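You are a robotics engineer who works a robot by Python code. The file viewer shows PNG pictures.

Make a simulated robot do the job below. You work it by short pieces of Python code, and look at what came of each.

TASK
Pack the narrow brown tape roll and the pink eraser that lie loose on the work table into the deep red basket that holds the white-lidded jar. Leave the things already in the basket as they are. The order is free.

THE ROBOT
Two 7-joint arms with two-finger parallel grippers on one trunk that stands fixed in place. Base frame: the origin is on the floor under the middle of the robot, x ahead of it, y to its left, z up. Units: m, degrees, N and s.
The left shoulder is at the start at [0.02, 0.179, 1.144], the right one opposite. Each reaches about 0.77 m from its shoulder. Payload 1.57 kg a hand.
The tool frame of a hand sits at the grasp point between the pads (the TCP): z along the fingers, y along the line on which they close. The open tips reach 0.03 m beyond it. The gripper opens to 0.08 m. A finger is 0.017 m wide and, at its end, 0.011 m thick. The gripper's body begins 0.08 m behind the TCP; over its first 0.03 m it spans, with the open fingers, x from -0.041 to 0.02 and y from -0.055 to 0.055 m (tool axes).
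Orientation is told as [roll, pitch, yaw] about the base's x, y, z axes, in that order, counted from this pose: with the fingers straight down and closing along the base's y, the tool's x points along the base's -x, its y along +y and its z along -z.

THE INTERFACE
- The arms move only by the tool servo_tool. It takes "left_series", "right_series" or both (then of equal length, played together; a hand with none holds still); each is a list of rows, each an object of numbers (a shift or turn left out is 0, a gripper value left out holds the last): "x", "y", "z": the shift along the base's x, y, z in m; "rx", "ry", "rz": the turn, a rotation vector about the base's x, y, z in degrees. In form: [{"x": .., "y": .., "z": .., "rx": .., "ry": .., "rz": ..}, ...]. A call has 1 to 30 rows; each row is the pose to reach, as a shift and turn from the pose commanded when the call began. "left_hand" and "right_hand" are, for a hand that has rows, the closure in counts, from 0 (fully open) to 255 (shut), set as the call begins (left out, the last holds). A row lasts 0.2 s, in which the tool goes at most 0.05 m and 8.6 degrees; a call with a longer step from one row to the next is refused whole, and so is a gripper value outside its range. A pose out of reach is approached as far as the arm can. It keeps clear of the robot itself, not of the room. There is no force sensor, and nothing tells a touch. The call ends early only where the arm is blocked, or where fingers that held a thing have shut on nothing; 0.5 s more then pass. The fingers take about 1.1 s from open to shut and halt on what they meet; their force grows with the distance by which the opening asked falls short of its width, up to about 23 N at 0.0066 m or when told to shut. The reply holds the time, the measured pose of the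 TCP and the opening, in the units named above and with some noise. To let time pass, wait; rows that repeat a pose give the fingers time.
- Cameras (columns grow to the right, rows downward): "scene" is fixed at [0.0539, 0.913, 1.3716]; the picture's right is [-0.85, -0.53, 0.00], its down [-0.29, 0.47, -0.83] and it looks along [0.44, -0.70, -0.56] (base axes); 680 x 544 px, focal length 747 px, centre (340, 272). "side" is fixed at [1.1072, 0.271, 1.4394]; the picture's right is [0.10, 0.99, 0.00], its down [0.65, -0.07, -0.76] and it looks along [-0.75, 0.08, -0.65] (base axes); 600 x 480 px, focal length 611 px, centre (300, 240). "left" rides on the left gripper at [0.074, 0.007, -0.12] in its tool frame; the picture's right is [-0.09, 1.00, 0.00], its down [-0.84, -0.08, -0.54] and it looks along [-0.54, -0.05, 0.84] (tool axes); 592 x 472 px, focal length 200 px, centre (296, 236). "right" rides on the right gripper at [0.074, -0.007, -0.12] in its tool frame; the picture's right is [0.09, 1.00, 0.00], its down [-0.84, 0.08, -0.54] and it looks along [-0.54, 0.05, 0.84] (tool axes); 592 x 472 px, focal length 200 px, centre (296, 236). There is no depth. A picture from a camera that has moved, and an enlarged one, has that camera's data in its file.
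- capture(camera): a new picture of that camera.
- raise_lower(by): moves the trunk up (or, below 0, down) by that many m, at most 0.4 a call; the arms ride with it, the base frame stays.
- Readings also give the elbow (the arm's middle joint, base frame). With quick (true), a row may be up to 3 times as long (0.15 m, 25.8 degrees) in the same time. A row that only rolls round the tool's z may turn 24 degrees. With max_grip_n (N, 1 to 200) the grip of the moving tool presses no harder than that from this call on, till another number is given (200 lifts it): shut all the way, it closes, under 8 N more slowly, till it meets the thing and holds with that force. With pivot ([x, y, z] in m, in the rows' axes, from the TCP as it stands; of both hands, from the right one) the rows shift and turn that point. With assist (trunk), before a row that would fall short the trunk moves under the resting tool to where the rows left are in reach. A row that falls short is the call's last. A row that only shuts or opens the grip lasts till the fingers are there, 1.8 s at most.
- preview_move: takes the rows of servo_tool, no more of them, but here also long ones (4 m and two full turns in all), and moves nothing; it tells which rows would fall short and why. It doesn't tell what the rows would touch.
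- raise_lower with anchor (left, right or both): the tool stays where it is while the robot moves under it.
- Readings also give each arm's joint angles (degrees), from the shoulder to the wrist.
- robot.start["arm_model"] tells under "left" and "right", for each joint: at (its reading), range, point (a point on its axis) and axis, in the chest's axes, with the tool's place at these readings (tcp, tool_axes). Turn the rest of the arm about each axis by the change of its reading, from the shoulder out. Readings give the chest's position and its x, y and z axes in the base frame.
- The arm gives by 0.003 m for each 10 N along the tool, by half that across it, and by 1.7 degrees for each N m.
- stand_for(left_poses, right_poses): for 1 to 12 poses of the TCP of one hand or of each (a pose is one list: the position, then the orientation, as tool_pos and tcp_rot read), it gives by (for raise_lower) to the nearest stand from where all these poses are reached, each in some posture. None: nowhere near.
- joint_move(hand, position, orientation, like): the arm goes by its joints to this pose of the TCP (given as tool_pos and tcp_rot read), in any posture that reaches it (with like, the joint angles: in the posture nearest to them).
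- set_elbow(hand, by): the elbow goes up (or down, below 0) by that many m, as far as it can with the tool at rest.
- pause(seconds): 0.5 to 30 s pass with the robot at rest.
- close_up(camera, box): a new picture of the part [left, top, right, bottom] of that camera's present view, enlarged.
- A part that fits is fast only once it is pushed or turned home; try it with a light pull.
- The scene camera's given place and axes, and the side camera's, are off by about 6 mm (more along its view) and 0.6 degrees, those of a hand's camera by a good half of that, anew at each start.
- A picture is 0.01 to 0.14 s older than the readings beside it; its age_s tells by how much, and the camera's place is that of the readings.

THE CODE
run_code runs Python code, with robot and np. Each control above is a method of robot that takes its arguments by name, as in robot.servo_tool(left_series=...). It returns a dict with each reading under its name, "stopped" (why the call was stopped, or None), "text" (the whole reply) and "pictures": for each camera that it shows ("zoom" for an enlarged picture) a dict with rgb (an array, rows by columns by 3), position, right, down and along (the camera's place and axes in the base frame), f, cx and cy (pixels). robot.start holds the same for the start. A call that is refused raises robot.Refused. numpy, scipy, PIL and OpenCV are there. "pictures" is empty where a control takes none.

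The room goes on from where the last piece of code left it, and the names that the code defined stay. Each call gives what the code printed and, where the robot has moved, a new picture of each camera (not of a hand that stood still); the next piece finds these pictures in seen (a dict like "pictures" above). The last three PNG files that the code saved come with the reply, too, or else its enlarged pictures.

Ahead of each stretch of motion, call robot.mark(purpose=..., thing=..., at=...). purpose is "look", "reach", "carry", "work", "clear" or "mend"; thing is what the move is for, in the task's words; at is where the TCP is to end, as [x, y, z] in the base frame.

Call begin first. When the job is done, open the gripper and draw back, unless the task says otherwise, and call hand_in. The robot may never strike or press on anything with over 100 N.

Request:
begin()

```text
The code runs in /workdir/runs/start0.
time_s: 0.0
left_tool_pos: [0.3667, 0.4007, 1.1178]
left_tcp_rot: [0.0, 0.0, 0.0]
left_grip_width: 0.0799
left_joint angles: [-19.7, 122.0, 26.0, 85.2, 119.7, -95.1, 9.3]
left_elbow: [0.0982, 0.4221, 1.2899]
right_tool_pos: [0.3964, 0.0559, 1.0671]
right_tcp_rot: [0.0, -0.1, 0.1]
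right_grip_width: 0.0799
right_joint angles: [96.1, 5.8, -71.7, 80.6, -86.8, 109.6, -103.6]
right_elbow: [0.3087, -0.184, 1.1823]
trunk travel left (down, up): [-0.197, 0.373]
chest position: [0.0002, -0.0008, 1.1447]
chest axes: [[1.0, 0.0, 0.0], [0.0, 1.0, 0.0], [0.0, 0.0, 1.0]]
at 0 s; pictures: scene, right, left, side
```

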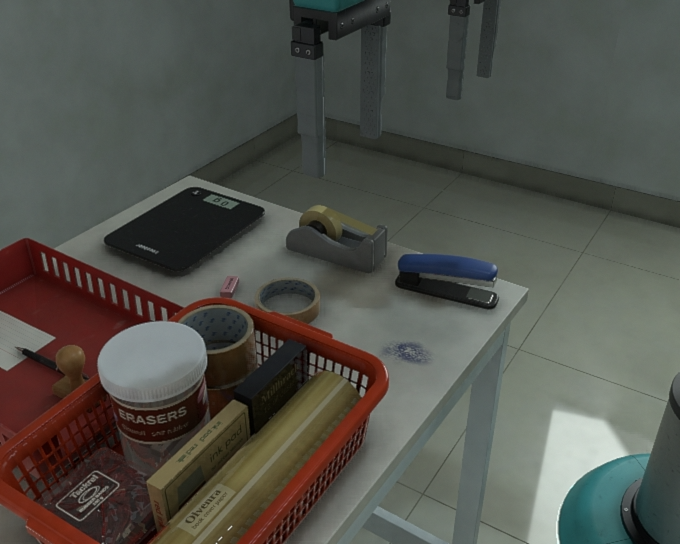

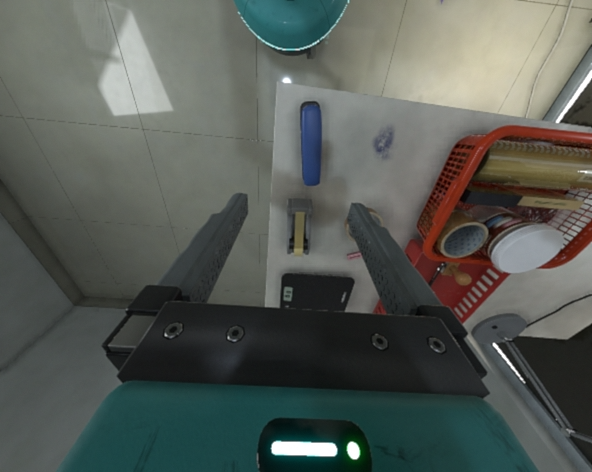

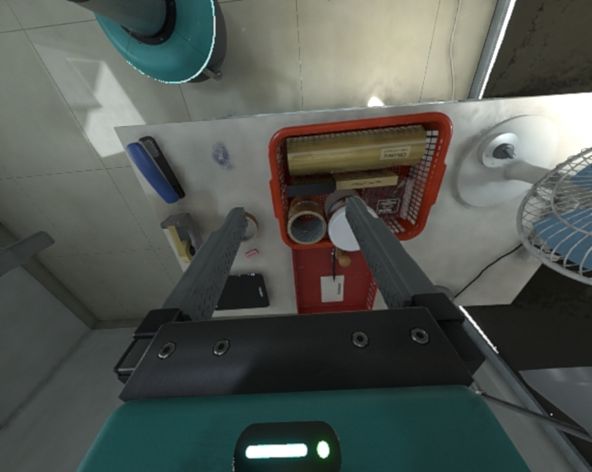

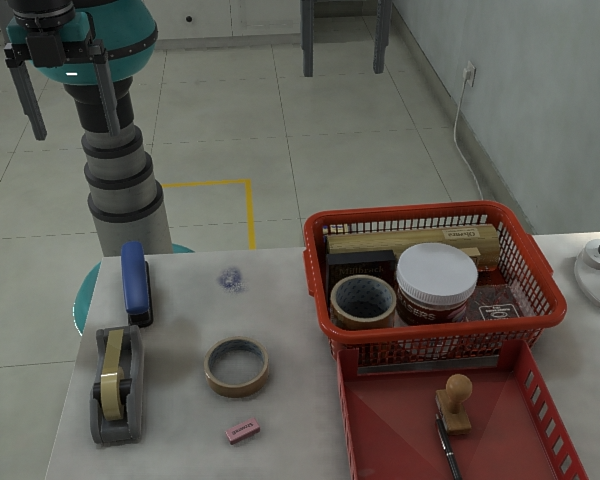

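```python
import numpy as np, cv2
from PIL import Image
print(robot.start.keys())
for k,v in robot.start['pictures'].items():
    print(k,{a:(b if a!='rgb' else b.shape) for a,b in v.items()})
print(robot.start['arm_model'])
def sv(r,name):
    p=r['pictures']; p=p.get('zoom',list(p.values())[0]); Image.fromarray(p['rgb']).save(name); print(name,{a:(b if a!='rgb' else b.shape) for a,b in p.items()}); return p
Z={}
Z['side_b']=sv(robot.close_up(camera='side',box=[290,170,580,400]),'side_b.png')
Z['scene_b']=sv(robot.close_up(camera='scene',box=[0,230,400,544]),'scene_b.png')
Z['left_b']=sv(robot.close_up(camera='left',box=[260,100,460,260]),'left_b.png')
```

```text
dict_keys(['stopped', 'text', 'time_s', 'left_tool_pos', 'left_tcp_rot', 'left_grip_width', 'left_joint angles', 'left_elbow', 'right_tool_pos', 'right_tcp_rot', 'right_grip_width', 'right_joint angles', 'right_elbow', 'trunk travel left (down, up)', 'chest position', 'chest axes', 'pictures', 'arm_model'])
scene {'position': array([0.0539, 0.913 , 1.3716]), 'right': array([-0.8486, -0.5291,  0.    ]), 'down': array([-0.2946,  0.4725, -0.8306]), 'along': array([ 0.4395, -0.7048, -0.5568]), 'f': 747.3, 'cx': 340.0, 'cy': 272.0, 'age_s': 0.097, 'rgb': (544, 680, 3)}
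right {'position': array([0.3232, 0.0486, 1.185 ]), 'right': array([-9.120e-02,  9.958e-01,  3.000e-04]), 'down': array([0.8363, 0.0765, 0.5429]), 'along': array([ 0.5406,  0.0497, -0.8398]), 'f': 200.5, 'cx': 296.0, 'cy': 236.0, 'age_s': 0.041, 'rgb': (472, 592, 3)}
left {'position': array([0.2934, 0.407 , 1.2382]), 'right': array([9.180e-02, 9.958e-01, 5.000e-04]), 'down': array([ 0.8374, -0.0774,  0.541 ]), 'along': array([ 0.5387, -0.0492, -0.8411]), 'f': 200.5, 'cx': 296.0, 'cy': 236.0, 'age_s': 0.032, 'rgb': (472, 592, 3)}
side {'position': array([1.1072, 0.271 , 1.4394]), 'right': array([0.105 , 0.9945, 0.    ]), 'down': array([ 0.6481, -0.0684, -0.7585]), 'along': array([-0.7543,  0.0796, -0.6517]), 'f': 610.7, 'cx': 300.0, 'cy': 240.0, 'age_s': 0.082, 'rgb': (480, 600, 3)}
{'left': {'at': [-19.69, 121.98, 26.02, 85.24, 119.66, -95.1, 9.32], 'range': [[-66.0, 170.0], [-23.0, 147.0], [-147.0, 147.0], [2.0, 144.0], [-164.0, 164.0], [-115.0, 115.0], [-172.0, 172.0]], 'point': [[0.02, 0.1132, 0.0], [0.02, 0.1792, 0.0], [0.0356, 0.2533, 0.0436], [0.0995, 0.4197, 0.1465], [0.1868, 0.4303, 0.1681], [0.3664, 0.4008, 0.1844], [0.3664, 0.4008, 0.1294]], 'axis': [[0.0, -1.0, 0.0], [0.9415, 0.0, -0.3369], [-0.1784, -0.8483, -0.4986], [0.1563, 0.4759, -0.8655], [-0.9829, 0.1612, -0.0889], [-0.1618, -0.9868, 0.0], [0.0, 0.0, 1.0]], 'slides': [False, False, False, False, False, False, False], 'tcp': [0.3664, 0.4008, -0.0256], 'tool_axes': [[-1.0, -0.0001, 0.0], [-0.0001, 1.0, 0.0], [0.0, 0.0, -1.0]]}, 'right': {'at': [96.11, 5.81, -71.66, 80.64, -86.84, 109.63, -103.64], 'range': [[-66.0, 170.0], [-23.0, 147.0], [-147.0, 147.0], [2.0, 144.0], [-164.0, 164.0], [-115.0, 115.0], [-172.0, 172.0]], 'point': [[0.02, -0.1132, 0.0], [0.02, -0.1792, 0.0], [0.1064, -0.1881, 0.0093], [0.3098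, -0.182, 0.04], [0.3563, -0.1104, 0.0704], [0.3968, 0.0569, 0.1318], [0.3968, 0.0569, 0.0768]], 'axis': [[0.0, -1.0, 0.0], [0.1065, 0.0, -0.9943], [0.9892, -0.1013, 0.1059], [-0.1327, -0.313, 0.9404], [0.222, 0.9153, 0.336], [-0.9718, 0.2358, 0.0], [0.0, 0.0001, -1.0]], 'slides': [False, False, False, False, False, False, False], 'tcp': [0.3969, 0.0569, -0.0782], 'tool_axes': [[-1.0, 0.0, 0.0], [0.0, 1.0, 0.0001], [0.0, 0.0001, -1.0]]}}
side_b.png {'position': array([1.1072, 0.271 , 1.4394]), 'right': array([0.105 , 0.9945, 0.    ]), 'down': array([ 0.6481, -0.0684, -0.7585]), 'along': array([-0.7543,  0.0796, -0.6517]), 'f': 1263.6, 'cx': 20.7, 'cy': 146.9, 'age_s': 0.082, 'rgb': (480, 600, 3)}
scene_b.png {'position': array([0.0539, 0.913 , 1.3716]), 'right': array([-0.8486, -0.5291,  0.    ]), 'down': array([-0.2946,  0.4725, -0.8306]), 'along': array([ 0.4395, -0.7048, -0.5568]), 'f': 1270.4, 'cx': 578.0, 'cy': 81.6, 'age_s': 0.097, 'rgb': (544, 680, 3)}
left_b.png {'position': array([0.2934, 0.407 , 1.2382]), 'right': array([9.180e-02, 9.958e-01, 5.000e-04]), 'down': array([ 0.8374, -0.0774,  0.541 ]), 'along': array([ 0.5387, -0.0492, -0.8411]), 'f': 591.5, 'cx': 107.2, 'cy': 401.2, 'age_s': 0.032, 'rgb': (472, 592, 3)}
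at 0 s; pictures: side_b.png, scene_b.png, left_b.png
```

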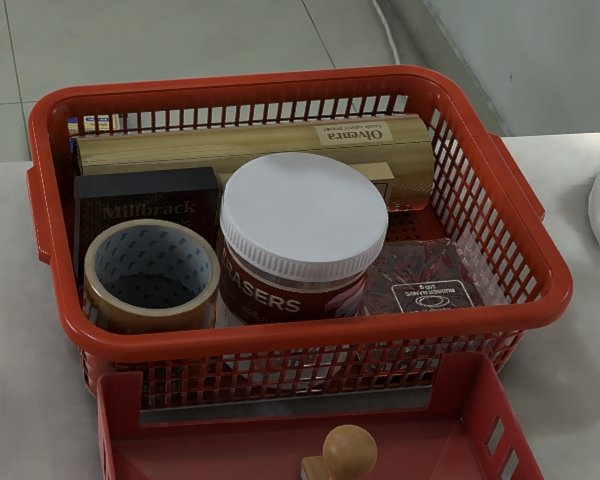

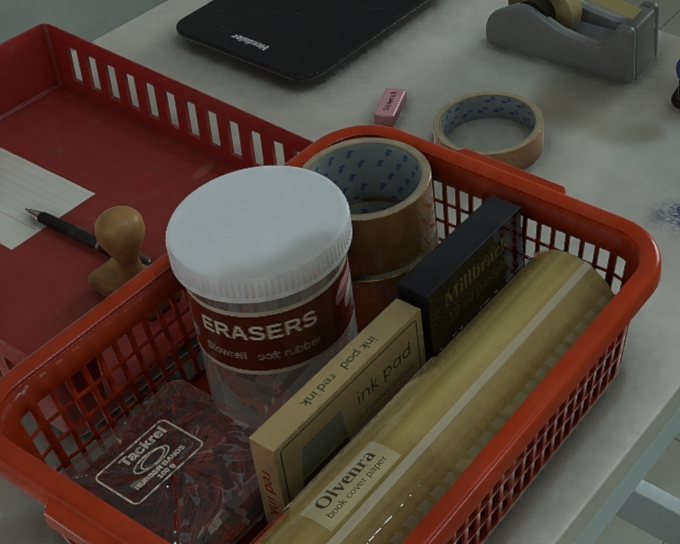

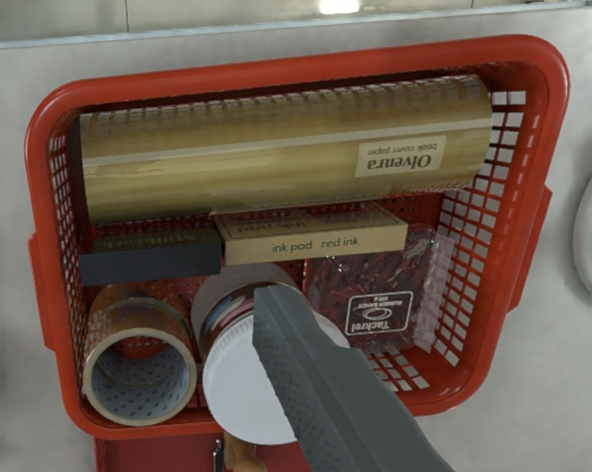

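```python
Z['side_t']=sv(robot.close_up(camera='side',box=[170,325,320,455]),'side_t.png')
Z['scene_t']=sv(robot.close_up(camera='scene',box=[205,245,335,349]),'scene_t.png')
Z['side_c']=sv(robot.close_up(camera='side',box=[430,220,580,350]),'side_c.png')
```

```text
side_t.png {'position': array([1.1072, 0.271 , 1.4394]), 'right': array([0.105 , 0.9945, 0.    ]), 'down': array([ 0.6481, -0.0684, -0.7585]), 'along': array([-0.7543,  0.0796, -0.6517]), 'f': 2255.0, 'cx': 503.1, 'cy': -313.8, 'age_s': 0.082, 'rgb': (480, 600, 3)}
scene_t.png {'position': array([0.0539, 0.913 , 1.3716]), 'right': array([-0.8486, -0.5291,  0.    ]), 'down': array([-0.2946,  0.4725, -0.8306]), 'along': array([ 0.4395, -0.7048, -0.5568]), 'f': 3909.0, 'cx': 706.2, 'cy': 141.2, 'age_s': 0.097, 'rgb': (544, 680, 3)}
side_c.png {'position': array([1.1072, 0.271 , 1.4394]), 'right': array([0.105 , 0.9945, 0.    ]), 'down': array([ 0.6481, -0.0684, -0.7585]), 'along': array([-0.7543,  0.0796, -0.6517]), 'f': 2255.0, 'cx': -456.9, 'cy': 73.8, 'age_s': 0.082, 'rgb': (480, 600, 3)}
at 0 s; pictures: side_t.png, scene_t.png, side_c.png
```

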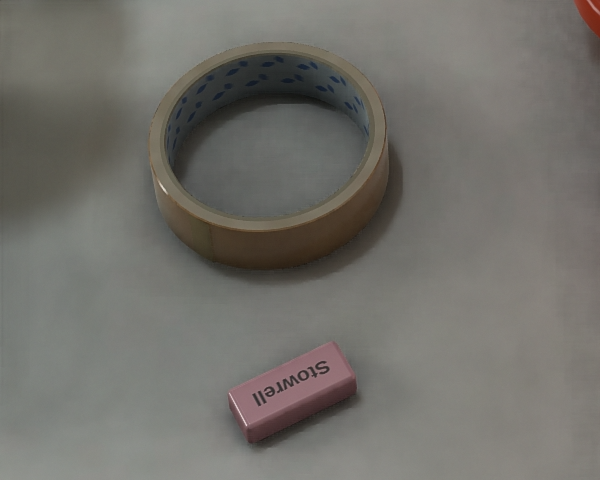

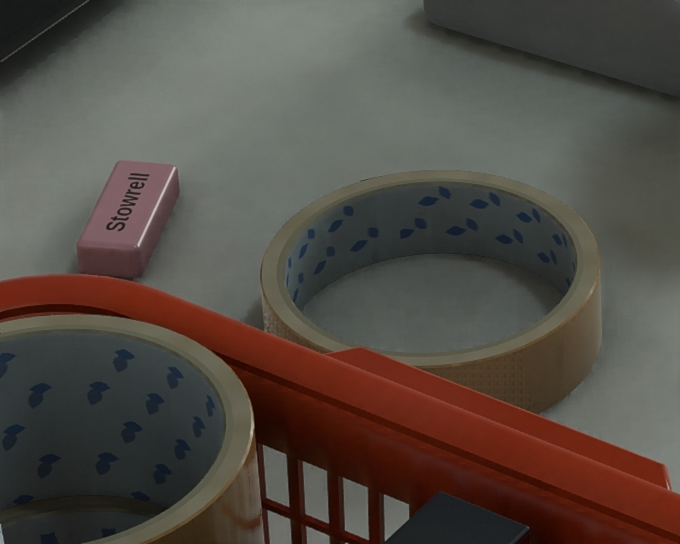

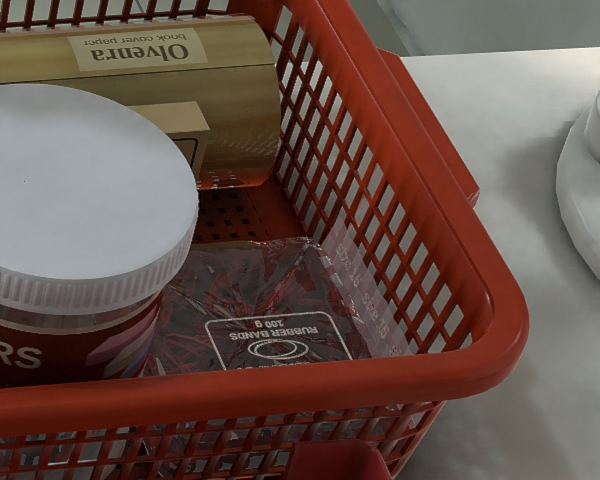

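```python
Z['left_c']=sv(robot.close_up(camera='left',box=[345,150,455,250]),'left_c.png')
Z['right_t']=sv(robot.close_up(camera='right',box=[320,190,420,270]),'right_t.png')
Z['scene_c']=sv(robot.close_up(camera='scene',box=[0,370,218,544]),'scene_c.png')
```

```text
left_c.png {'position': array([0.2934, 0.407 , 1.2382]), 'right': array([9.180e-02, 9.958e-01, 5.000e-04]), 'down': array([ 0.8374, -0.0774,  0.541 ]), 'along': array([ 0.5387, -0.0492, -0.8411]), 'f': 946.4, 'cx': -194.9, 'cy': 405.9, 'age_s': 0.032, 'rgb': (472, 592, 3)}
right_t.png {'position': array([0.3232, 0.0486, 1.185 ]), 'right': array([-9.120e-02,  9.958e-01,  3.000e-04]), 'down': array([0.8363, 0.0765, 0.5429]), 'along': array([ 0.5406,  0.0497, -0.8398]), 'f': 1183.0, 'cx': -140.6, 'cy': 271.4, 'age_s': 0.041, 'rgb': (472, 592, 3)}
scene_c.png {'position': array([0.0539, 0.913 , 1.3716]), 'right': array([-0.8486, -0.5291,  0.    ]), 'down': array([-0.2946,  0.4725, -0.8306]), 'along': array([ 0.4395, -0.7048, -0.5568]), 'f': 2331.1, 'cx': 1060.6, 'cy': -304.4, 'age_s': 0.097, 'rgb': (544, 680, 3)}
at 0 s; pictures: left_c.png, right_t.png, scene_c.png
```

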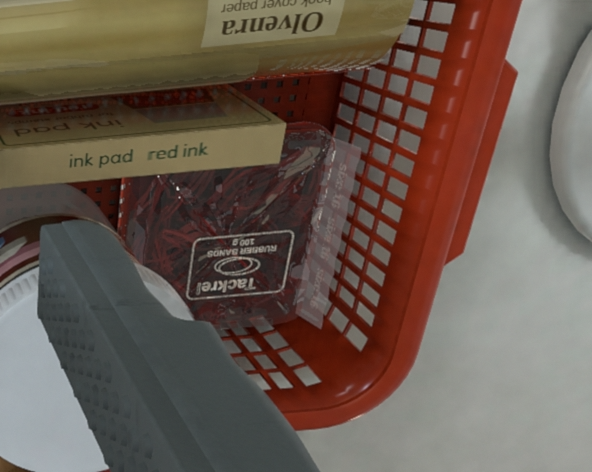

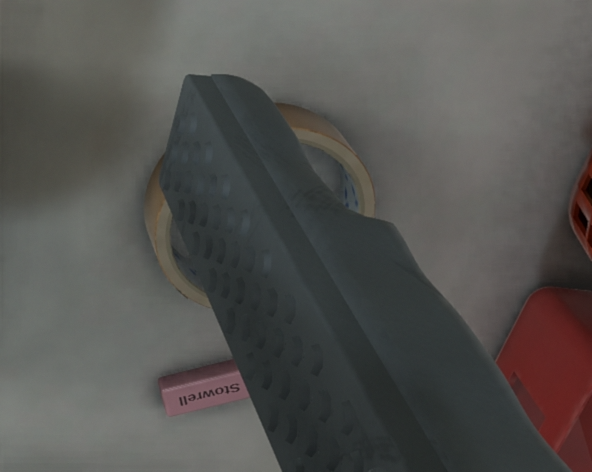

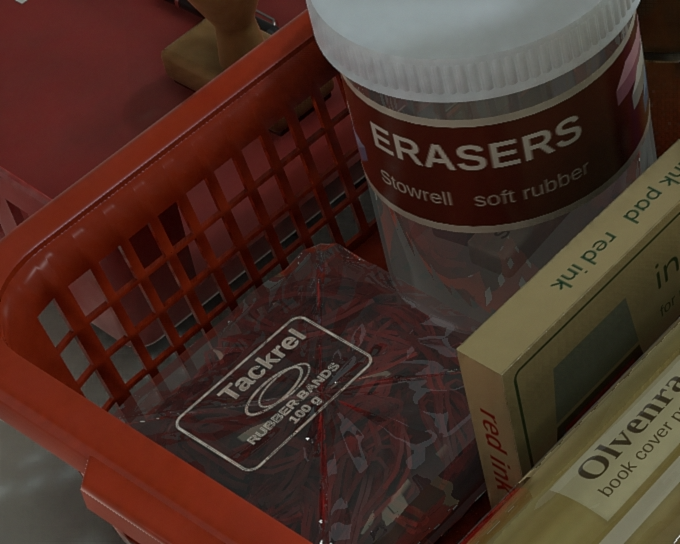

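```python
S=robot.start['pictures']
for k in S: Z[k]=S[k]
def ray(p,u,v):
    d=p['along']+p['right']*(u-p['cx'])/p['f']+p['down']*(v-p['cy'])/p['f']
    return np.array(p['position']),d/np.linalg.norm(d)
def proj(p,X):
    d=np.array(X)-p['position']; z=d@p['along']
    return np.stack([p['cx']+p['f']*(d@p['right'])/z,p['cy']+p['f']*(d@p['down'])/z],-1)
def tri(obs,Zs=None):
    Zs=Zs or Z
    A=np.zeros((3,3));b=np.zeros(3);R=[]
    for k,(u,v) in obs.items():
        o,d=ray(Zs[k],u,v);M=np.eye(3)-np.outer(d,d);A+=M;b+=M@o;R.append((o,M))
    X=np.linalg.solve(A,b)
    return X,[round(float(np.linalg.norm(M@(X-o)))*1000,1) for o,M in R]
def onz(p,u,v,z):
    o,d=ray(p,u,v);return o+d*(z-o[2])/d[2]
np.set_printoptions(precision=4,suppress=True)
P={
'eA':{'side_t':(228,392),'scene_t':(178,165),'right_t':(162,387)},
'eB':{'side_t':(334,341),'scene_t':(139,250)},
'eC':{'side_t':(353,374),'scene_t':(78,245)},
'eD':{'side_t':(248,428),'scene_t':(117,161),'right_t':(167,415)},
'l1':{'left_c':(283,292),'scene_c':(173,424)},
'l2':{'left_c':(187,299),'scene_c':(302,315)},
'l3':{'left_c':(196,238),'scene_c':(375,360),'side_c':(205,320)},
'l4':{'left_c':(293,231),'scene_c':(251,473),'side_c':(327,312)},
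'ink1':{'left_c':(280,163),'scene_c':(457,349),'side_c':(209,129)},
'ink2':{'left_c':(285,124),'scene_c':(503,375),'side_c':(199,101)},
'ink3':{'left_b':(225,265),'scene_b':(397,299)},
'ink4':{'left_b':(225,240),'scene_b':(421,310)},
'mb1':{'left_b':(82,286),'scene_b':(494,197),'side_b':(75,198)},
'mb2':{'left_b':(79,255),'scene_b':(521,206),'side_b':(75,176)},
'mb3':{'left_b':(221,273),'scene_b':(398,284),'side_b':(219,188)},
'mb4':{'left_b':(221,244),'scene_b':(425,296),'side_b':(213,167)},
'tc':{'scene':(528,289),'left':(115,127),'right':(277,83)},
}
for k,o in P.items(): print(k,*tri(o))
```

```text
eA [0.6627 0.2207 0.747 ] [4.3, 5.8, 5.4]
eB [0.65   0.2565 0.7487] [3.4, 3.4]
eC [0.665  0.2632 0.7494] [2.5, 2.5]
eD [0.6786 0.2274 0.7473] [3.5, 5.0, 4.8]
l1 [0.5481 0.6493 0.7664] [2.3, 2.3]
l2 [0.5468 0.5966 0.7672] [2.0, 2.0]
l3 [0.5112 0.5993 0.7688] [4.5, 2.0, 3.8]
l4 [0.5121 0.6505 0.768 ] [4.5, 1.8, 3.6]
ink1 [0.454  0.6107 0.8207] [3.8, 1.9, 3.2]
ink2 [0.4363 0.6109 0.8204] [4.4, 1.9, 4.6]
ink3 [0.4535 0.4802 0.8202] [2.4, 2.4]
ink4 [0.4348 0.4799 0.8203] [2.5, 2.5]
mb1 [0.4563 0.3756 0.8274] [2.4, 1.5, 3.1]
mb2 [0.4335 0.3771 0.8291] [3.7, 2.7, 5.0]
mb3 [0.4568 0.4781 0.8276] [3.8, 2.3, 4.5]
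mb4 [0.4352 0.4782 0.8285] [4.3, 2.2, 4.8]
tc [0.2928 0.0126 0.7446] [0.3, 1.0, 0.8]
at 0 s; pictures: none, as the robot has not moved
```

```python
Z['left_t']=sv(robot.close_up(camera='left',box=[200,200,300,280]),'left_t.png')
Z['right_b']=sv(robot.close_up(camera='right',box=[410,120,592,300]),'right_b.png')
Z['left_p']=sv(robot.close_up(camera='left',box=[280,230,390,320]),'left_p.png')
```

```text
left_t.png {'position': array([0.2934, 0.407 , 1.2382]), 'right': array([0.0918, 0.9958, 0.0005]), 'down': array([ 0.8374, -0.0774,  0.541 ]), 'along': array([ 0.5387, -0.0492, -0.8411]), 'f': 1183.0, 'cx': 567.4, 'cy': 212.4, 'age_s': 0.032, 'rgb': (472, 592, 3)}
right_b.png {'position': array([0.3232, 0.0486, 1.185 ]), 'right': array([-0.0912,  0.9958,  0.0003]), 'down': array([0.8363, 0.0765, 0.5429]), 'along': array([ 0.5406,  0.0497, -0.8398]), 'f': 525.8, 'cx': -184.2, 'cy': 304.2, 'age_s': 0.041, 'rgb': (472, 592, 3)}
left_p.png {'position': array([0.2934, 0.407 , 1.2382]), 'right': array([0.0918, 0.9958, 0.0005]), 'down': array([ 0.8374, -0.0774,  0.541 ]), 'along': array([ 0.5387, -0.0492, -0.8411]), 'f': 1051.6, 'cx': 91.5, 'cy': 31.5, 'age_s': 0.032, 'rgb': (472, 592, 3)}
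at 0 s; pictures: left_t.png, right_b.png, left_p.png
```

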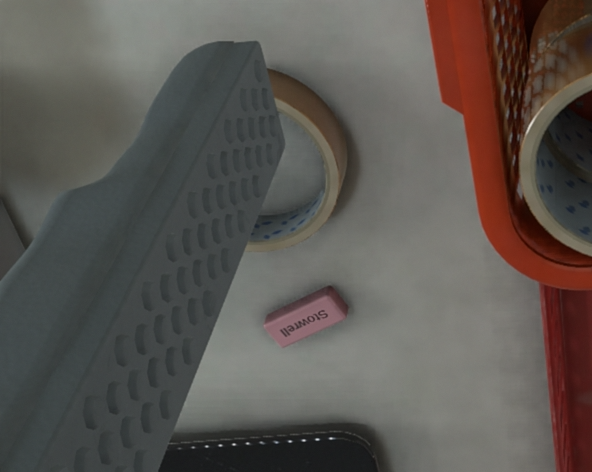

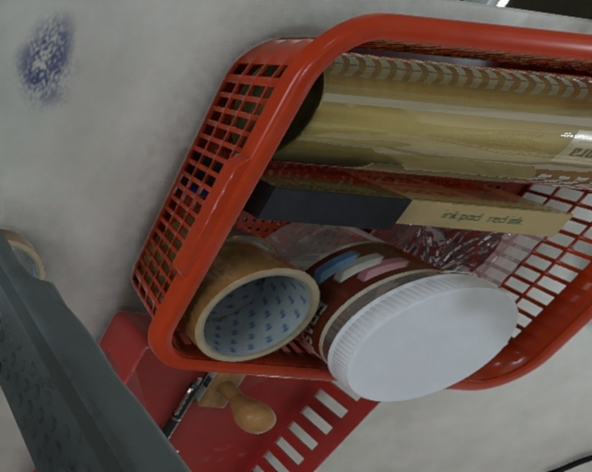

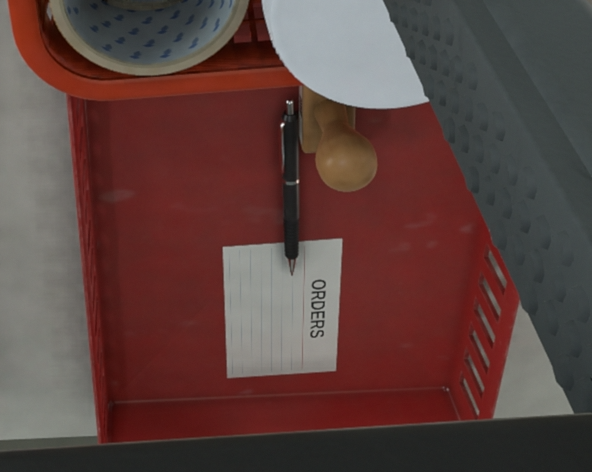

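```python
from scipy.optimize import least_squares
from scipy.spatial.transform import Rotation as Rot
P['eA']['left_t']=(265,325);P['eD']['left_t']=(281,347);P['eB']['left_t']=(327,295);P['eC']['left_t']=(344,317)
P['knob']={'left_p':(346.5,161),'right_b':(257,418),'side_b':(350,452),'scene_b':(120,231)}
P['pen']={'left_p':(292.5,277),'scene_b':(25,209)}
P['card1']={'left_p':(222,247),'scene_b':(95,194)}
P['card2']={'left_p':(342.5,238.5),'scene_b':(11,250)}
P['ink1']['right_b']=(553,236);P['ink2']['right_b']=(572,215);P['ink3']['right_b']=(396,223);P['ink4']['right_b']=(411,201)
P['stain']={'right':(384,142),'left':(221,154),'side':(231,279),'scene':(407,352)}
cams=['scene','side','left','right']
def adj(p,c):
    q=dict(p);R=Rot.from_rotvec(np.radians(c[3:])).as_matrix()
    q['position']=p['position']+c[:3]
    for a in('right','down','along'): q[a]=R@p[a]
    return q
names=list(P)
X0=np.array([tri(P[n])[0] for n in names])
def res(x):
    C=x[:24].reshape(4,6);X=x[24:].reshape(-1,3);r=[]
    ZZ={k:adj(v,C[cams.index(k.split('_')[0])]) for k,v in Z.items()}
    for n,Xi in zip(names,X):
        for k,uv in P[n].items():
            sc=Z[k]['f']/Z[k.split('_')[0]]['f']
            s=(1.8 if sc>2.5 else 1.2)*(2 if n=='stain' else 1)
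            r+=list((proj(ZZ[k],Xi)-uv)/s)
    for i,c in enumerate(cams):
        m=1 if i<2 else .55
        r+=list(C[i,:3]/(0.004*m))+list(C[i,3:]/(0.4*m))
    return np.array(r)
sol=least_squares(res,np.r_[np.zeros(24),X0.ravel()],loss='soft_l1',x_scale='jac')
C=sol.x[:24].reshape(4,6);print(C,sol.cost)
ZA={k:adj(v,C[cams.index(k.split('_')[0])]) for k,v in Z.items()}
cov=np.linalg.inv(sol.jac.T@sol.jac);sd=np.sqrt(np.diag(cov))[24:].reshape(-1,3)
for (k,o),s in zip(P.items(),sd): print(k,*tri(o,ZA),s)
```

```text
[[-0.0018 -0.0034 -0.0036  0.2328  0.017  -0.0184]
 [-0.0006 -0.0003  0.0027 -0.1915  0.2228  0.0995]
 [-0.0007  0.0026  0.0011  0.3514  0.229  -0.0029]
 [ 0.0017 -0.0008 -0.0009 -0.2903 -0.0701 -0.2354]] 19.730161132599456
eA [0.6604 0.2181 0.7455] [0.3, 0.9, 0.5, 1.0] [0.0027 0.0029 0.0037]
eB [0.6442 0.2555 0.7458] [0.3, 0.4, 0.2] [0.0027 0.0029 0.0037]
eC [0.659  0.2619 0.7462] [0.4, 0.6, 0.3] [0.0027 0.0029 0.0037]
eD [0.676  0.2244 0.7458] [0.4, 0.4, 0.5, 0.2] [0.0027 0.0029 0.0037]
l1 [0.5415 0.6521 0.7707] [0.0, 0.0] [0.0027 0.0034 0.0038]
l2 [0.5404 0.6    0.771 ] [0.3, 0.3] [0.0027 0.0033 0.0038]
l3 [0.5056 0.6007 0.7707] [0.5, 0.5, 0.1] [0.0025 0.0032 0.0036]
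l4 [0.5064 0.6517 0.7703] [0.4, 0.4, 0.1] [0.0025 0.0034 0.0037]
ink1 [0.4483 0.612  0.8228] [0.4, 0.6, 0.3, 0.7] [0.0023 0.0032 0.0034]
ink2 [0.431  0.6121 0.8225] [0.4, 0.4, 1.1, 0.4] [0.0023 0.0032 0.0034]
ink3 [0.4477 0.4851 0.8238] [1.2, 0.8, 0.8] [0.0022 0.003  0.0033]
ink4 [0.43   0.4847 0.8233] [1.1, 0.6, 1.1] [0.0022 0.003  0.0033]
mb1 [0.4513 0.3774 0.8278] [1.8, 0.7, 2.0] [0.0023 0.003  0.0034]
mb2 [0.4286 0.3789 0.8295] [0.7, 0.4, 0.5] [0.0022 0.0028 0.0034]
mb3 [0.4516 0.4799 0.8288] [0.4, 0.4, 0.3] [0.0023 0.0029 0.0034]
mb4 [0.4301 0.48   0.8299] [0.3, 0.2, 0.2] [0.0022 0.0029 0.0034]
tc [0.2919 0.009  0.7339] [1.6, 2.1, 1.6] [0.0029 0.0037 0.0051]
knob [0.6652 0.5159 0.8024] [0.8, 1.8, 0.9, 0.8] [0.0027 0.003  0.0034]
pen [0.8086 0.4973 0.745 ] [0.4, 0.4] [0.004  0.0033 0.0044]
card1 [0.7837 0.4526 0.739 ] [0.1, 0.1] [0.0039 0.0033 0.0044]
card2 [0.7837 0.5303 0.7393] [0.3, 0.3] [0.0038 0.0033 0.0044]
stain [0.3706 0.2295 0.7372] [0.4, 3.7, 0.4, 3.7] [0.0035 0.0038 0.005 ]
at 0 s; pictures: none, as the robot has not moved
```

```python
def fitcirc(obs,x0,Zs=None):
    Zs=Zs or ZA
    def r(x):
        out=[]
        for k,pts in obs.items():
            for u,v in pts:
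                X=onz(Zs[k],u,v,x[2]);out.append(np.hypot(X[0]-x[0],X[1]-x[1])-x[3])
        return np.array(out)*1000
    s=least_squares(r,x0);return s.x,np.round(s.fun,1)
print('tape outer',*fitcirc({'side_t':[(270,42),(149,140),(388,132),(265,232),(212,222)],'scene_t':[(430,170),(261,275),(601,262),(440,367)],'left_t':[(340,175),(270,251)],'right_t':[(374,205),(157,230)]},[0.55,0.23,0.755,0.043]))
print('tape inner',*fitcirc({'side_t':[(270,54),(164,140),(373,134),(266,220)],'scene_t':[(430,182),(284,272),(578,262),(440,353)],'left_t':[(327,175),(265,240)]},[0.55,0.23,0.755,0.04]))
print('lid',*fitcirc({'side_b':[(300,152),(222,208),(388,208),(305,264)],'scene_b':[(260,166),(166,235),(351,205),(265,279)],'left_b':[(203,380),(265,444)],'right_b':[(518,318),(395,401)]},[0.52,0.52,0.88,0.05]))
print('widetape',*fitcirc({'side_b':[(150,220),(84,268),(219,268),(152,316)],'left_b':[(82,376),(196,376),(140,424),(140,328)],'right_b':[(240,361),(320,298)]},[0.52,0.42,0.83,0.04]))
def ortho(p,z,x0,x1,y0,y1,s=0.0005):
    xs=np.arange(x0,x1,s);ys=np.arange(y0,y1,s)
    G=np.stack(list(np.meshgrid(xs,ys,indexing='ij'))+[np.full((len(xs),len(ys)),z)],-1)
    uv=proj(p,G).astype(np.float32)
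    im=cv2.remap(p['rgb'],uv[...,0]-.5,uv[...,1]-.5,cv2.INTER_CUBIC)
    im=np.clip(255*(im/255.)**0.7,0,255).astype(np.uint8)
    for x in np.arange(np.ceil(x0/0.02)*0.02,x1,0.02):
        for y in np.arange(np.ceil(y0/0.02)*0.02,y1,0.02):
            cv2.circle(im,(int(round((y-y0)/s)),int(round((x-x0)/s))),1,(0,255,0),-1)
        cv2.putText(im,'%.2f'%x,(0,int((x-x0)/s)+4),0,0.35,(255,255,0))
    for y in np.arange(np.ceil(y0/0.02)*0.02,y1,0.02): cv2.putText(im,'%.2f'%y,(int((y-y0)/s)-12,10),0,0.35,(255,255,0))
    return im
Image.fromarray(np.hstack([ortho(ZA[k],0.77,0.38,0.64,0.5,0.76) for k in('left_b','side_b','scene_b')])).save('o1.png')
Image.fromarray(np.hstack([ortho(ZA[k],0.85,0.28,0.64,0.32,0.78,0.0006) for k in('left_b','side_b')])).save('o2.png')
```

```text
tape outer [0.5603 0.2353 0.76   0.0448] [-0.3 -0.1  0.7  0.5 -0.5  0.1 -0.4  0.8 -0.2  0.3  0.1 -0.7 -0.4]
tape inner [0.5604 0.235  0.7597 0.0391] [-0.2 -0.2  1.   0.6  0.3 -0.6  0.4 -0.6  0.1 -0.7]
lid [0.5226 0.5154 0.8742 0.0541] [-0.3 -0.6  1.1  0.3 -0.1  0.6 -0.2 -1.3  1.7 -1.2  0.5 -0.5]
widetape [0.5302 0.4157 0.836  0.0447] [-0.8  0.3 -0.  -0.   0.6 -0.1 -1.3 -0.5  0.7  1.1]
at 0 s; pictures: o1.png, o2.png
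```

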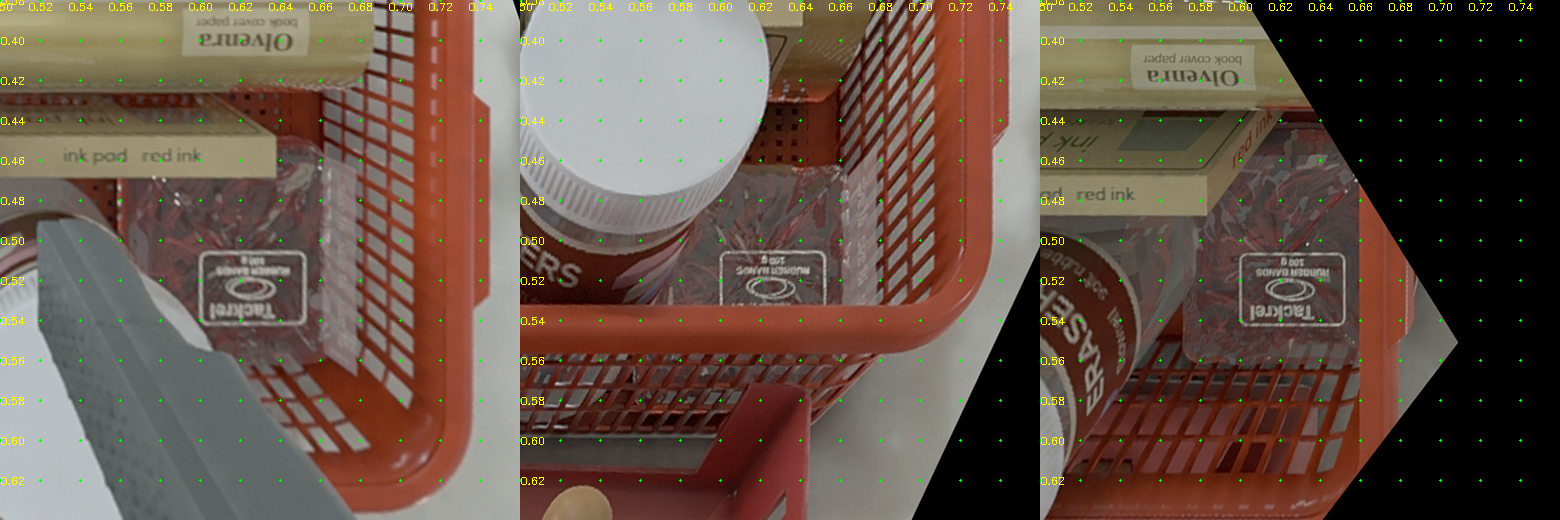

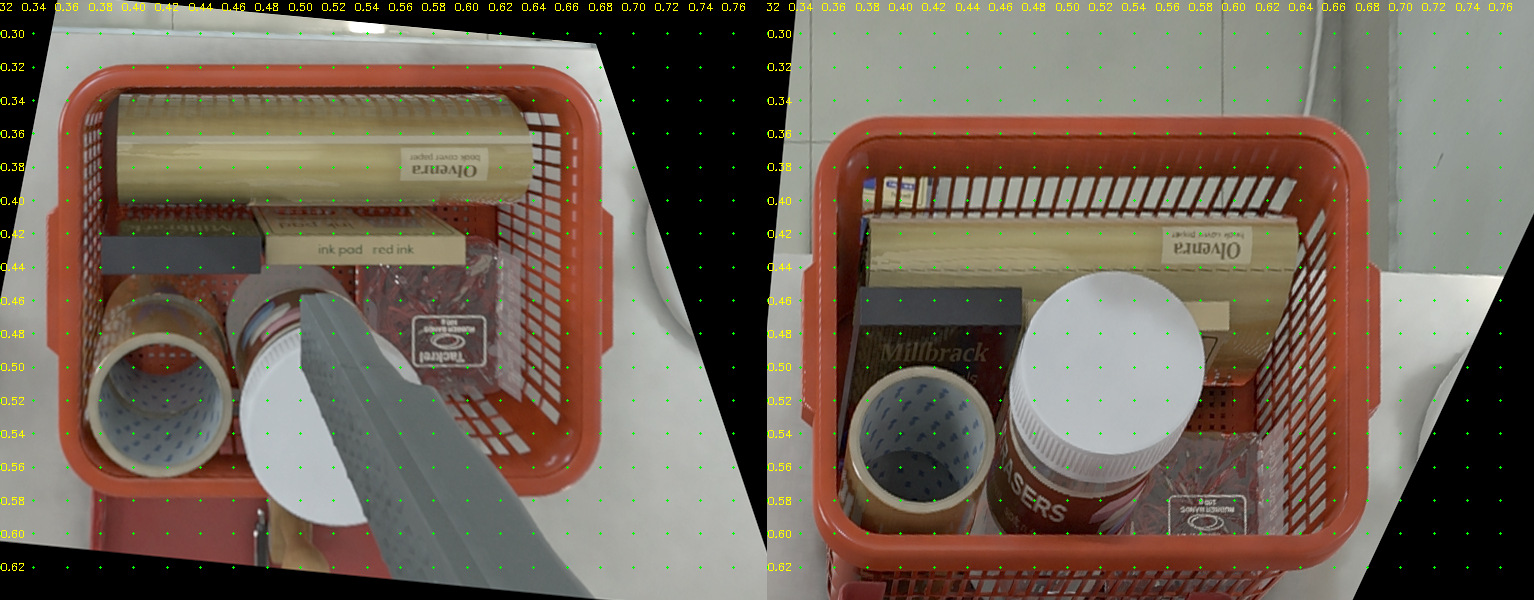

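```python
Image.fromarray(np.hstack([ortho(ZA[k],0.83,0.28,0.64,0.32,0.74,0.0008) for k in('left_b','side_b','scene_b')])).save('o2.png')
Z['left_f']=sv(robot.close_up(camera='left',box=[400,90,592,320]),'left_f.png')
ZA['left_f']=adj(Z['left_f'],C[2])
Z['side_f']=sv(robot.close_up(camera='side',box=[400,150,600,350]),'side_f.png')
ZA['side_f']=adj(Z['side_f'],C[1])
```

```text
left_f.png {'position': array([0.2934, 0.407 , 1.2382]), 'right': array([0.0918, 0.9958, 0.0005]), 'down': array([ 0.8374, -0.0774,  0.541 ]), 'along': array([ 0.5387, -0.0492, -0.8411]), 'f': 411.5, 'cx': -15.4, 'cy': 299.6, 'age_s': 0.032, 'rgb': (472, 592, 3)}
side_f.png {'position': array([1.1072, 0.271 , 1.4394]), 'right': array([0.105 , 0.9945, 0.    ]), 'down': array([ 0.6481, -0.0684, -0.7585]), 'along': array([-0.7543,  0.0796, -0.6517]), 'f': 1465.8, 'cx': -120.0, 'cy': 216.0, 'age_s': 0.082, 'rgb': (480, 600, 3)}
at 0 s; pictures: o2.png, left_f.png, side_f.png
```

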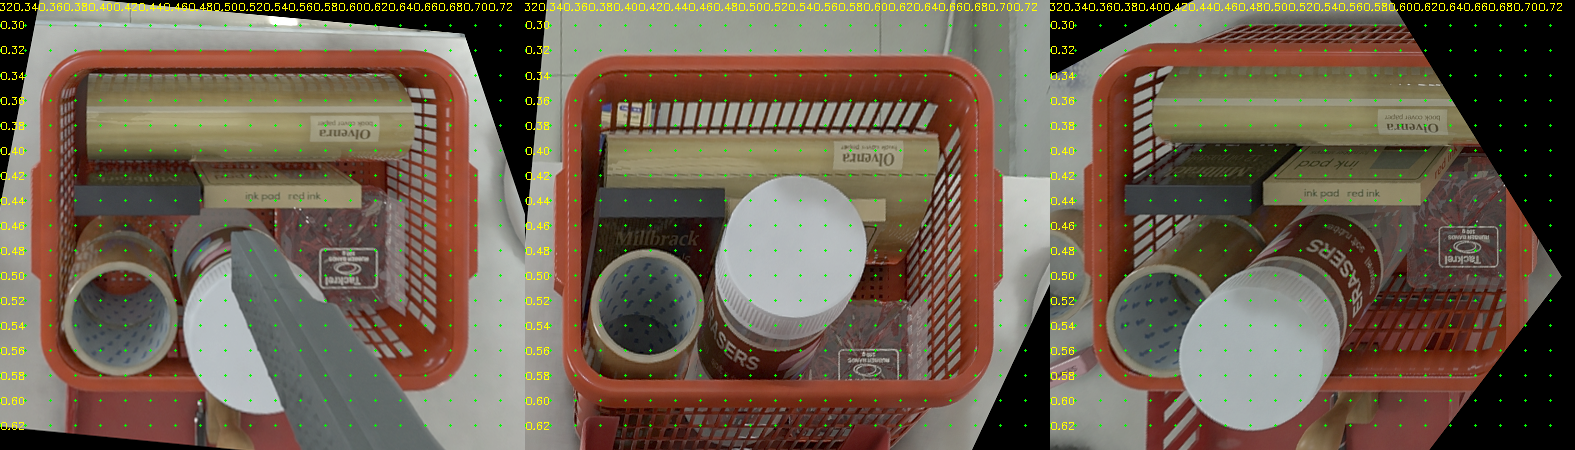

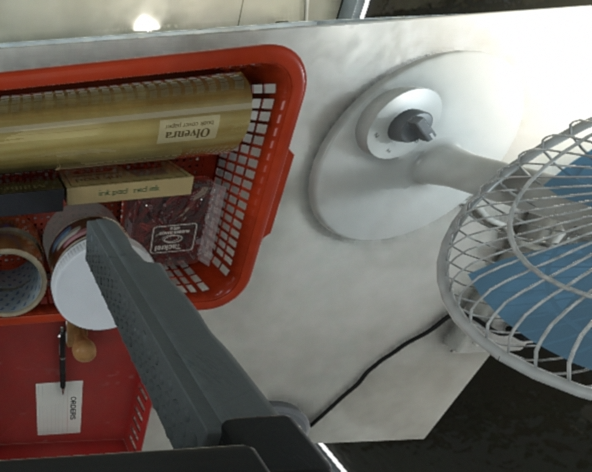

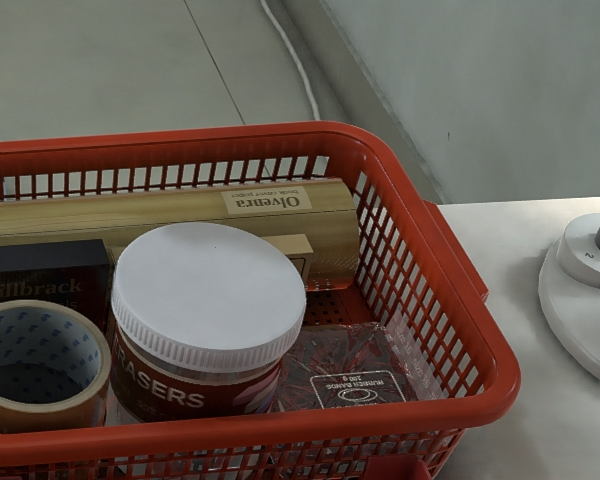

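```python
Z['side_g']=sv(robot.close_up(camera='side',box=[0,0,180,150]),'side_g.png')
Z['side_h']=sv(robot.close_up(camera='side',box=[285,0,405,96]),'side_h.png')
Z['scene_g']=sv(robot.close_up(camera='scene',box=[260,0,510,200]),'scene_g.png')
for k in('side_g','side_h','scene_g'): ZA[k]=adj(Z[k],C[cams.index(k.split('_')[0])])
for p in [[0.56,0.277,0.77,0,0,0],[0.518,0.235,0.77,0,0,0],[0.66,0.24,0.766,0,0,0],[0.648,0.235,0.766,0,-25,24],[0.648,0.235,0.766,0,-30,24],[0.47,0.648,0.806,0,0,45],[0.462,0.638,0.806,0,-25,50],[0.462,0.638,0.806,0,-30,50]]:
    print(p,robot.stand_for(left_poses=[p])['text'])
```

```text
side_g.png {'position': array([1.1072, 0.271 , 1.4394]), 'right': array([0.105 , 0.9945, 0.    ]), 'down': array([ 0.6481, -0.0684, -0.7585]), 'along': array([-0.7543,  0.0796, -0.6517]), 'f': 1954.4, 'cx': 960.0, 'cy': 768.0, 'age_s': 0.082, 'rgb': (480, 600, 3)}
side_h.png {'position': array([1.1072, 0.271 , 1.4394]), 'right': array([0.105 , 0.9945, 0.    ]), 'down': array([ 0.6481, -0.0684, -0.7585]), 'along': array([-0.7543,  0.0796, -0.6517]), 'f': 3053.7, 'cx': 75.0, 'cy': 1200.0, 'age_s': 0.082, 'rgb': (480, 600, 3)}
scene_g.png {'position': array([0.0539, 0.913 , 1.3716]), 'right': array([-0.8486, -0.5291,  0.    ]), 'down': array([-0.2946,  0.4725, -0.8306]), 'along': array([ 0.4395, -0.7048, -0.5568]), 'f': 2032.7, 'cx': 217.6, 'cy': 739.8, 'age_s': 0.097, 'rgb': (544, 680, 3)}
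[0.56, 0.277, 0.77, 0, 0, 0] by: None
[0.518, 0.235, 0.77, 0, 0, 0] by: -0.1
[0.66, 0.24, 0.766, 0, 0, 0] by: None
[0.648, 0.235, 0.766, 0, -25, 24] by: None
[0.648, 0.235, 0.766, 0, -30, 24] by: None
[0.47, 0.648, 0.806, 0, 0, 45] by: None
[0.462, 0.638, 0.806, 0, -25, 50] by: None
[0.462, 0.638, 0.806, 0, -30, 50] by: None
at 0 s; pictures: scene, side, side_g.png, side_h.png, scene_g.png
```

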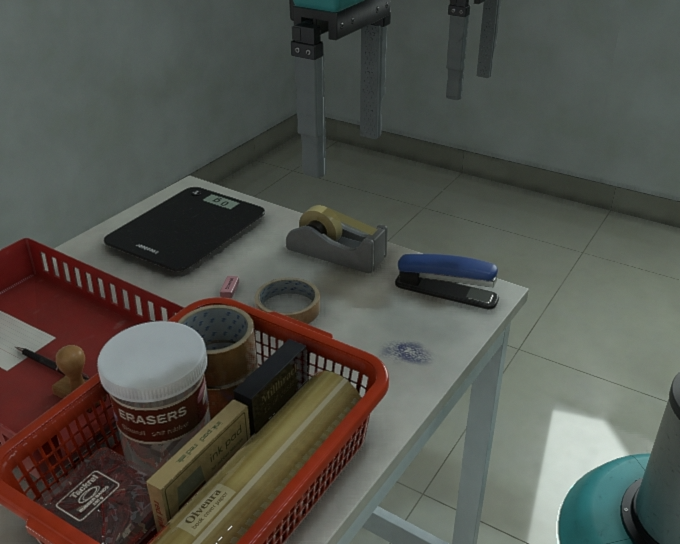

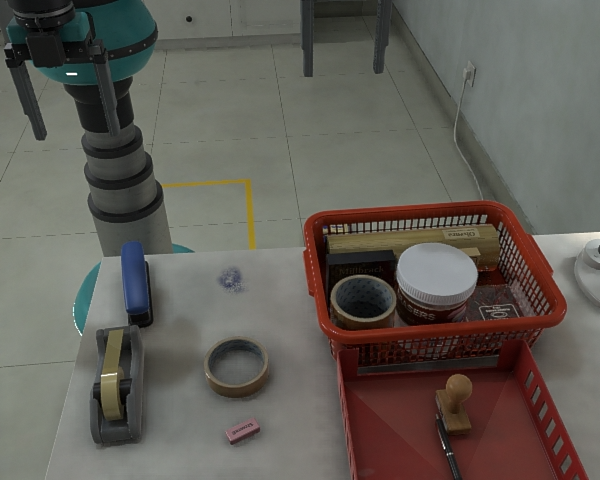

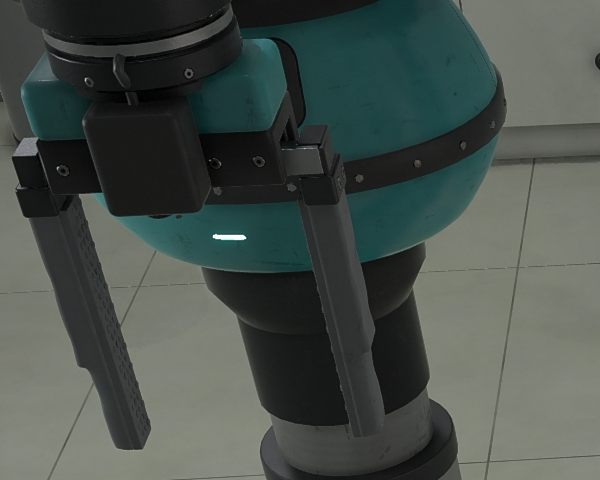

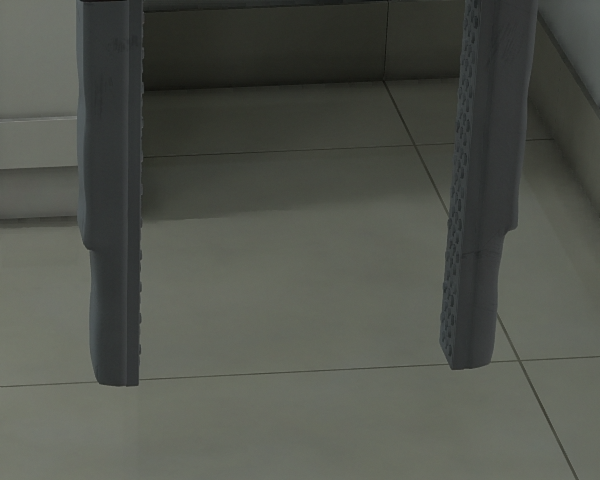

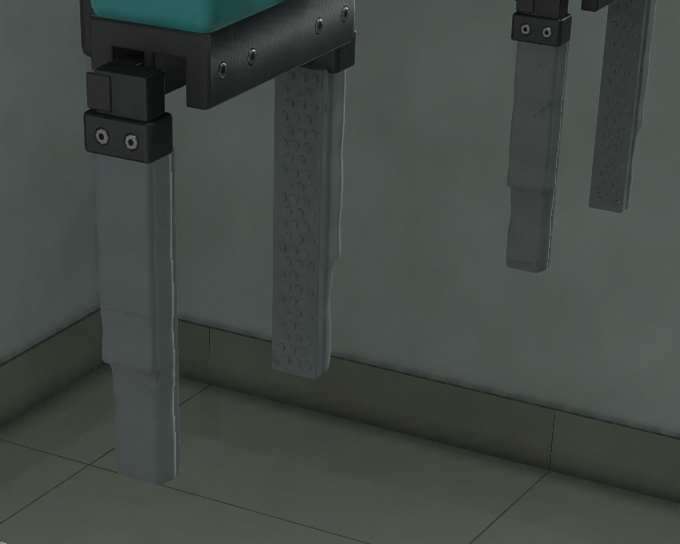

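```python
AM=robot.start['arm_model']
R0=np.diag([-1.,1,-1])
def Rtool(rpy): return Rot.from_euler('xyz',rpy,degrees=True).as_matrix()@R0
def rpy_of(R): return Rot.from_matrix(R@R0.T).as_euler('xyz',degrees=True)
def fk(q,h='left'):
    m=AM[h];R=np.eye(3);t=np.zeros(3);pts=[]
    for i in range(7):
        p=np.array(m['point'][i]);a=np.array(m['axis'][i]);a=a/np.linalg.norm(a)
        pts.append(R@p+t)
        Ri=Rot.from_rotvec(a*np.radians(q[i]-m['at'][i])).as_matrix()
        t=R@(p-Ri@p)+t;R=R@Ri
    return R@np.array(m['tcp'])+t,R@np.array(m['tool_axes']).T,np.array(pts)
for e in(2,10,20,30,40,50):
    q=list(AM['left']['at']);q[3]=e;_,_,pts=fk(q);print(e,np.linalg.norm(pts[5]-pts[1]))
def wr(p):
    w=np.array(p[:3])-0.21*Rtool(p[3:])[:,2];return round(float(np.hypot(w[0]-.02,w[1]-.179)),3),round(float(w[2]),3)
for p in [[0.53,0.235,0.77,0,0,0],[0.54,0.235,0.77,0,0,0],[0.55,0.235,0.77,0,0,0],[0.56,0.235,0.77,0,0,0],[0.645,0.233,0.766,0,-35,24],[0.64,0.232,0.766,0,-40,24],[0.64,0.232,0.766,0,-45,24],[0.462,0.638,0.806,0,-35,50],[0.462,0.638,0.806,0,-40,50],[0.462,0.638,0.806,0,-45,50]]:
    print(p,wr(p),robot.stand_for(left_poses=[p])['text'])
r=robot.preview_move(left_series=[{'x':x-0.3667,'y':0.235-0.4007,'z':0.935-1.1178} for x in (0.5,0.52,0.53,0.54,0.55,0.56,0.57,0.58,0.59)]);print(r['text'])
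```

```text
2 0.5608967787909215
10 0.5628005094974715
20 0.5613306520209801
30 0.5555955669224665
40 0.54563911672018
50 0.5315374713245032
[0.53, 0.235, 0.77, 0, 0, 0] (0.513, 0.98) by: -0.1
[0.54, 0.235, 0.77, 0, 0, 0] (0.523, 0.98) by: -0.1
[0.55, 0.235, 0.77, 0, 0, 0] (0.533, 0.98) by: None
[0.56, 0.235, 0.77, 0, 0, 0] (0.543, 0.98) by: None
[0.645, 0.233, 0.766, 0, -35, 24] (0.515, 0.938) by: -0.1
[0.64, 0.232, 0.766, 0, -40, 24] (0.497, 0.927) by: -0.1
[0.64, 0.232, 0.766, 0, -45, 24] (0.484, 0.914) by: -0.1
[0.462, 0.638, 0.806, 0, -35, 50] (0.517, 0.978) by: -0.1
[0.462, 0.638, 0.806, 0, -40, 50] (0.503, 0.967) by: -0.1
[0.462, 0.638, 0.806, 0, -45, 50] (0.489, 0.954) by: -0.1
left hand would fall short: row 2, 3, 4, 5, 6, 7, 8, 9 (row 2: joint 1, 2 at its end (1 is at the shoulder); short by 0.014 m and 0.0 degrees; no clear posture reaches the last pose from here; it does with the tool turned by [0.0, -15.0, 0.0] degrees about the base axes; with assist the robot looks for a place from which the rows are in reach)
at 0 s; pictures: scene, side
```

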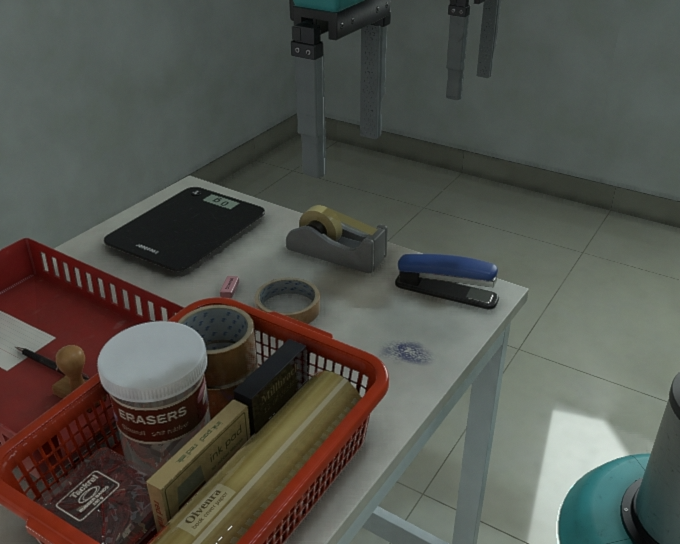

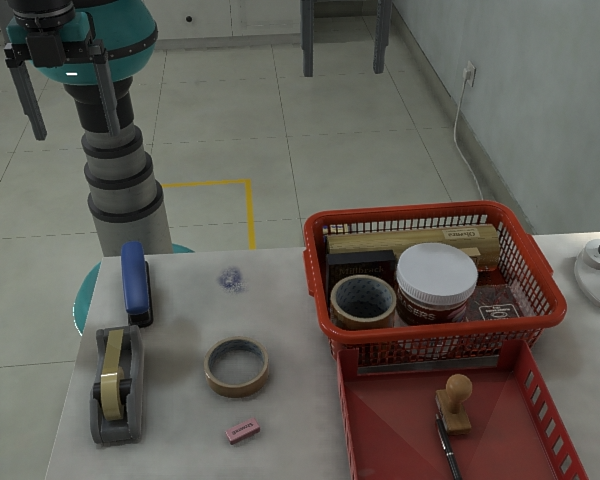

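```python
cur_p=np.array(robot.start['left_tool_pos']);cur_R=Rtool([0,0,0])
def row(p,R,p0=None,R0_=None):
    p0=cur_p if p0 is None else p0;R0_=cur_R if R0_ is None else R0_
    d=np.array(p)-p0;rv=np.degrees(Rot.from_matrix(R@R0_.T).as_rotvec())
    return dict(x=float(d[0]),y=float(d[1]),z=float(d[2]),rx=float(rv[0]),ry=float(rv[1]),rz=float(rv[2]))
sh=np.array([0.02,0.179,1.144])
for az,rpy in((42,[0,-28,48]),(5,[0,-30,24])):
    R=Rtool(rpy);rows=[]
    ds=np.arange(0.50,0.571,0.005)
    for d in ds:
        w=sh+d*np.array([np.cos(np.radians(az)),np.sin(np.radians(az)),0]);rows.append(row(w+0.21*R[:,2],R))
    r=robot.preview_move(left_series=rows);print(r['text']);print({k:v for k,v in r.items() if k not in('text','pictures')})
print(list(enumerate(np.round(ds,3),1)))
```

```text
left hand would fall short: row 12, 13, 14, 15 (row 12: joint 1 at its end (1 is at the shoulder); short by 0.004 m and 0.0 degrees; no clear posture reaches the last pose from here; it does with the tool turned by [22.0, -20.0, 0.0] degrees about the base axes; with assist the robot looks for a place from which the rows are in reach)
{'stopped': None, 'left hand would fall short': 'row 12, 13, 14, 15 (row 12: joint 1 at its end (1 is at the shoulder); short by 0.004 m and 0.0 degrees; no clear posture reaches the last pose from here; it does with the tool turned by [22.0, -20.0, 0.0] degrees about the base axes; with assist the robot looks for a place from which the rows are in reach)'}
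left hand would fall short: row 1, 2, 3, 4, 5, 6, 7, 8, 9, 10, 11, 12, 13, 14, 15 (row 1: joint 1, 2 at its end (1 is at the shoulder); short by 0.018 m and 2.0 degrees; no clear posture reaches the last pose from here; it does with the tool turned by [12.0, -27.0, 0.0] degrees about the base axes; with assist the robot looks for a place from which the rows are in reach)
{'stopped': None, 'left hand would fall short': 'row 1, 2, 3, 4, 5, 6, 7, 8, 9, 10, 11, 12, 13, 14, 15 (row 1: joint 1, 2 at its end (1 is at the shoulder); short by 0.018 m and 2.0 degrees; no clear posture reaches the last pose from here; it does with the tool turned by [12.0, -27.0, 0.0] degrees about the base axes; with assist the robot looks for a place from which the rows are in reach)'}
[(1, np.float64(0.5)), (2, np.float64(0.505)), (3, np.float64(0.51)), (4, np.float64(0.515)), (5, np.float64(0.52)), (6, np.float64(0.525)), (7, np.float64(0.53)), (8, np.float64(0.535)), (9, np.float64(0.54)), (10, np.float64(0.545)), (11, np.float64(0.55)), (12, np.float64(0.555)), (13, np.float64(0.56)), (14, np.float64(0.565)), (15, np.float64(0.57))]
at 0 s; pictures: scene, side
```

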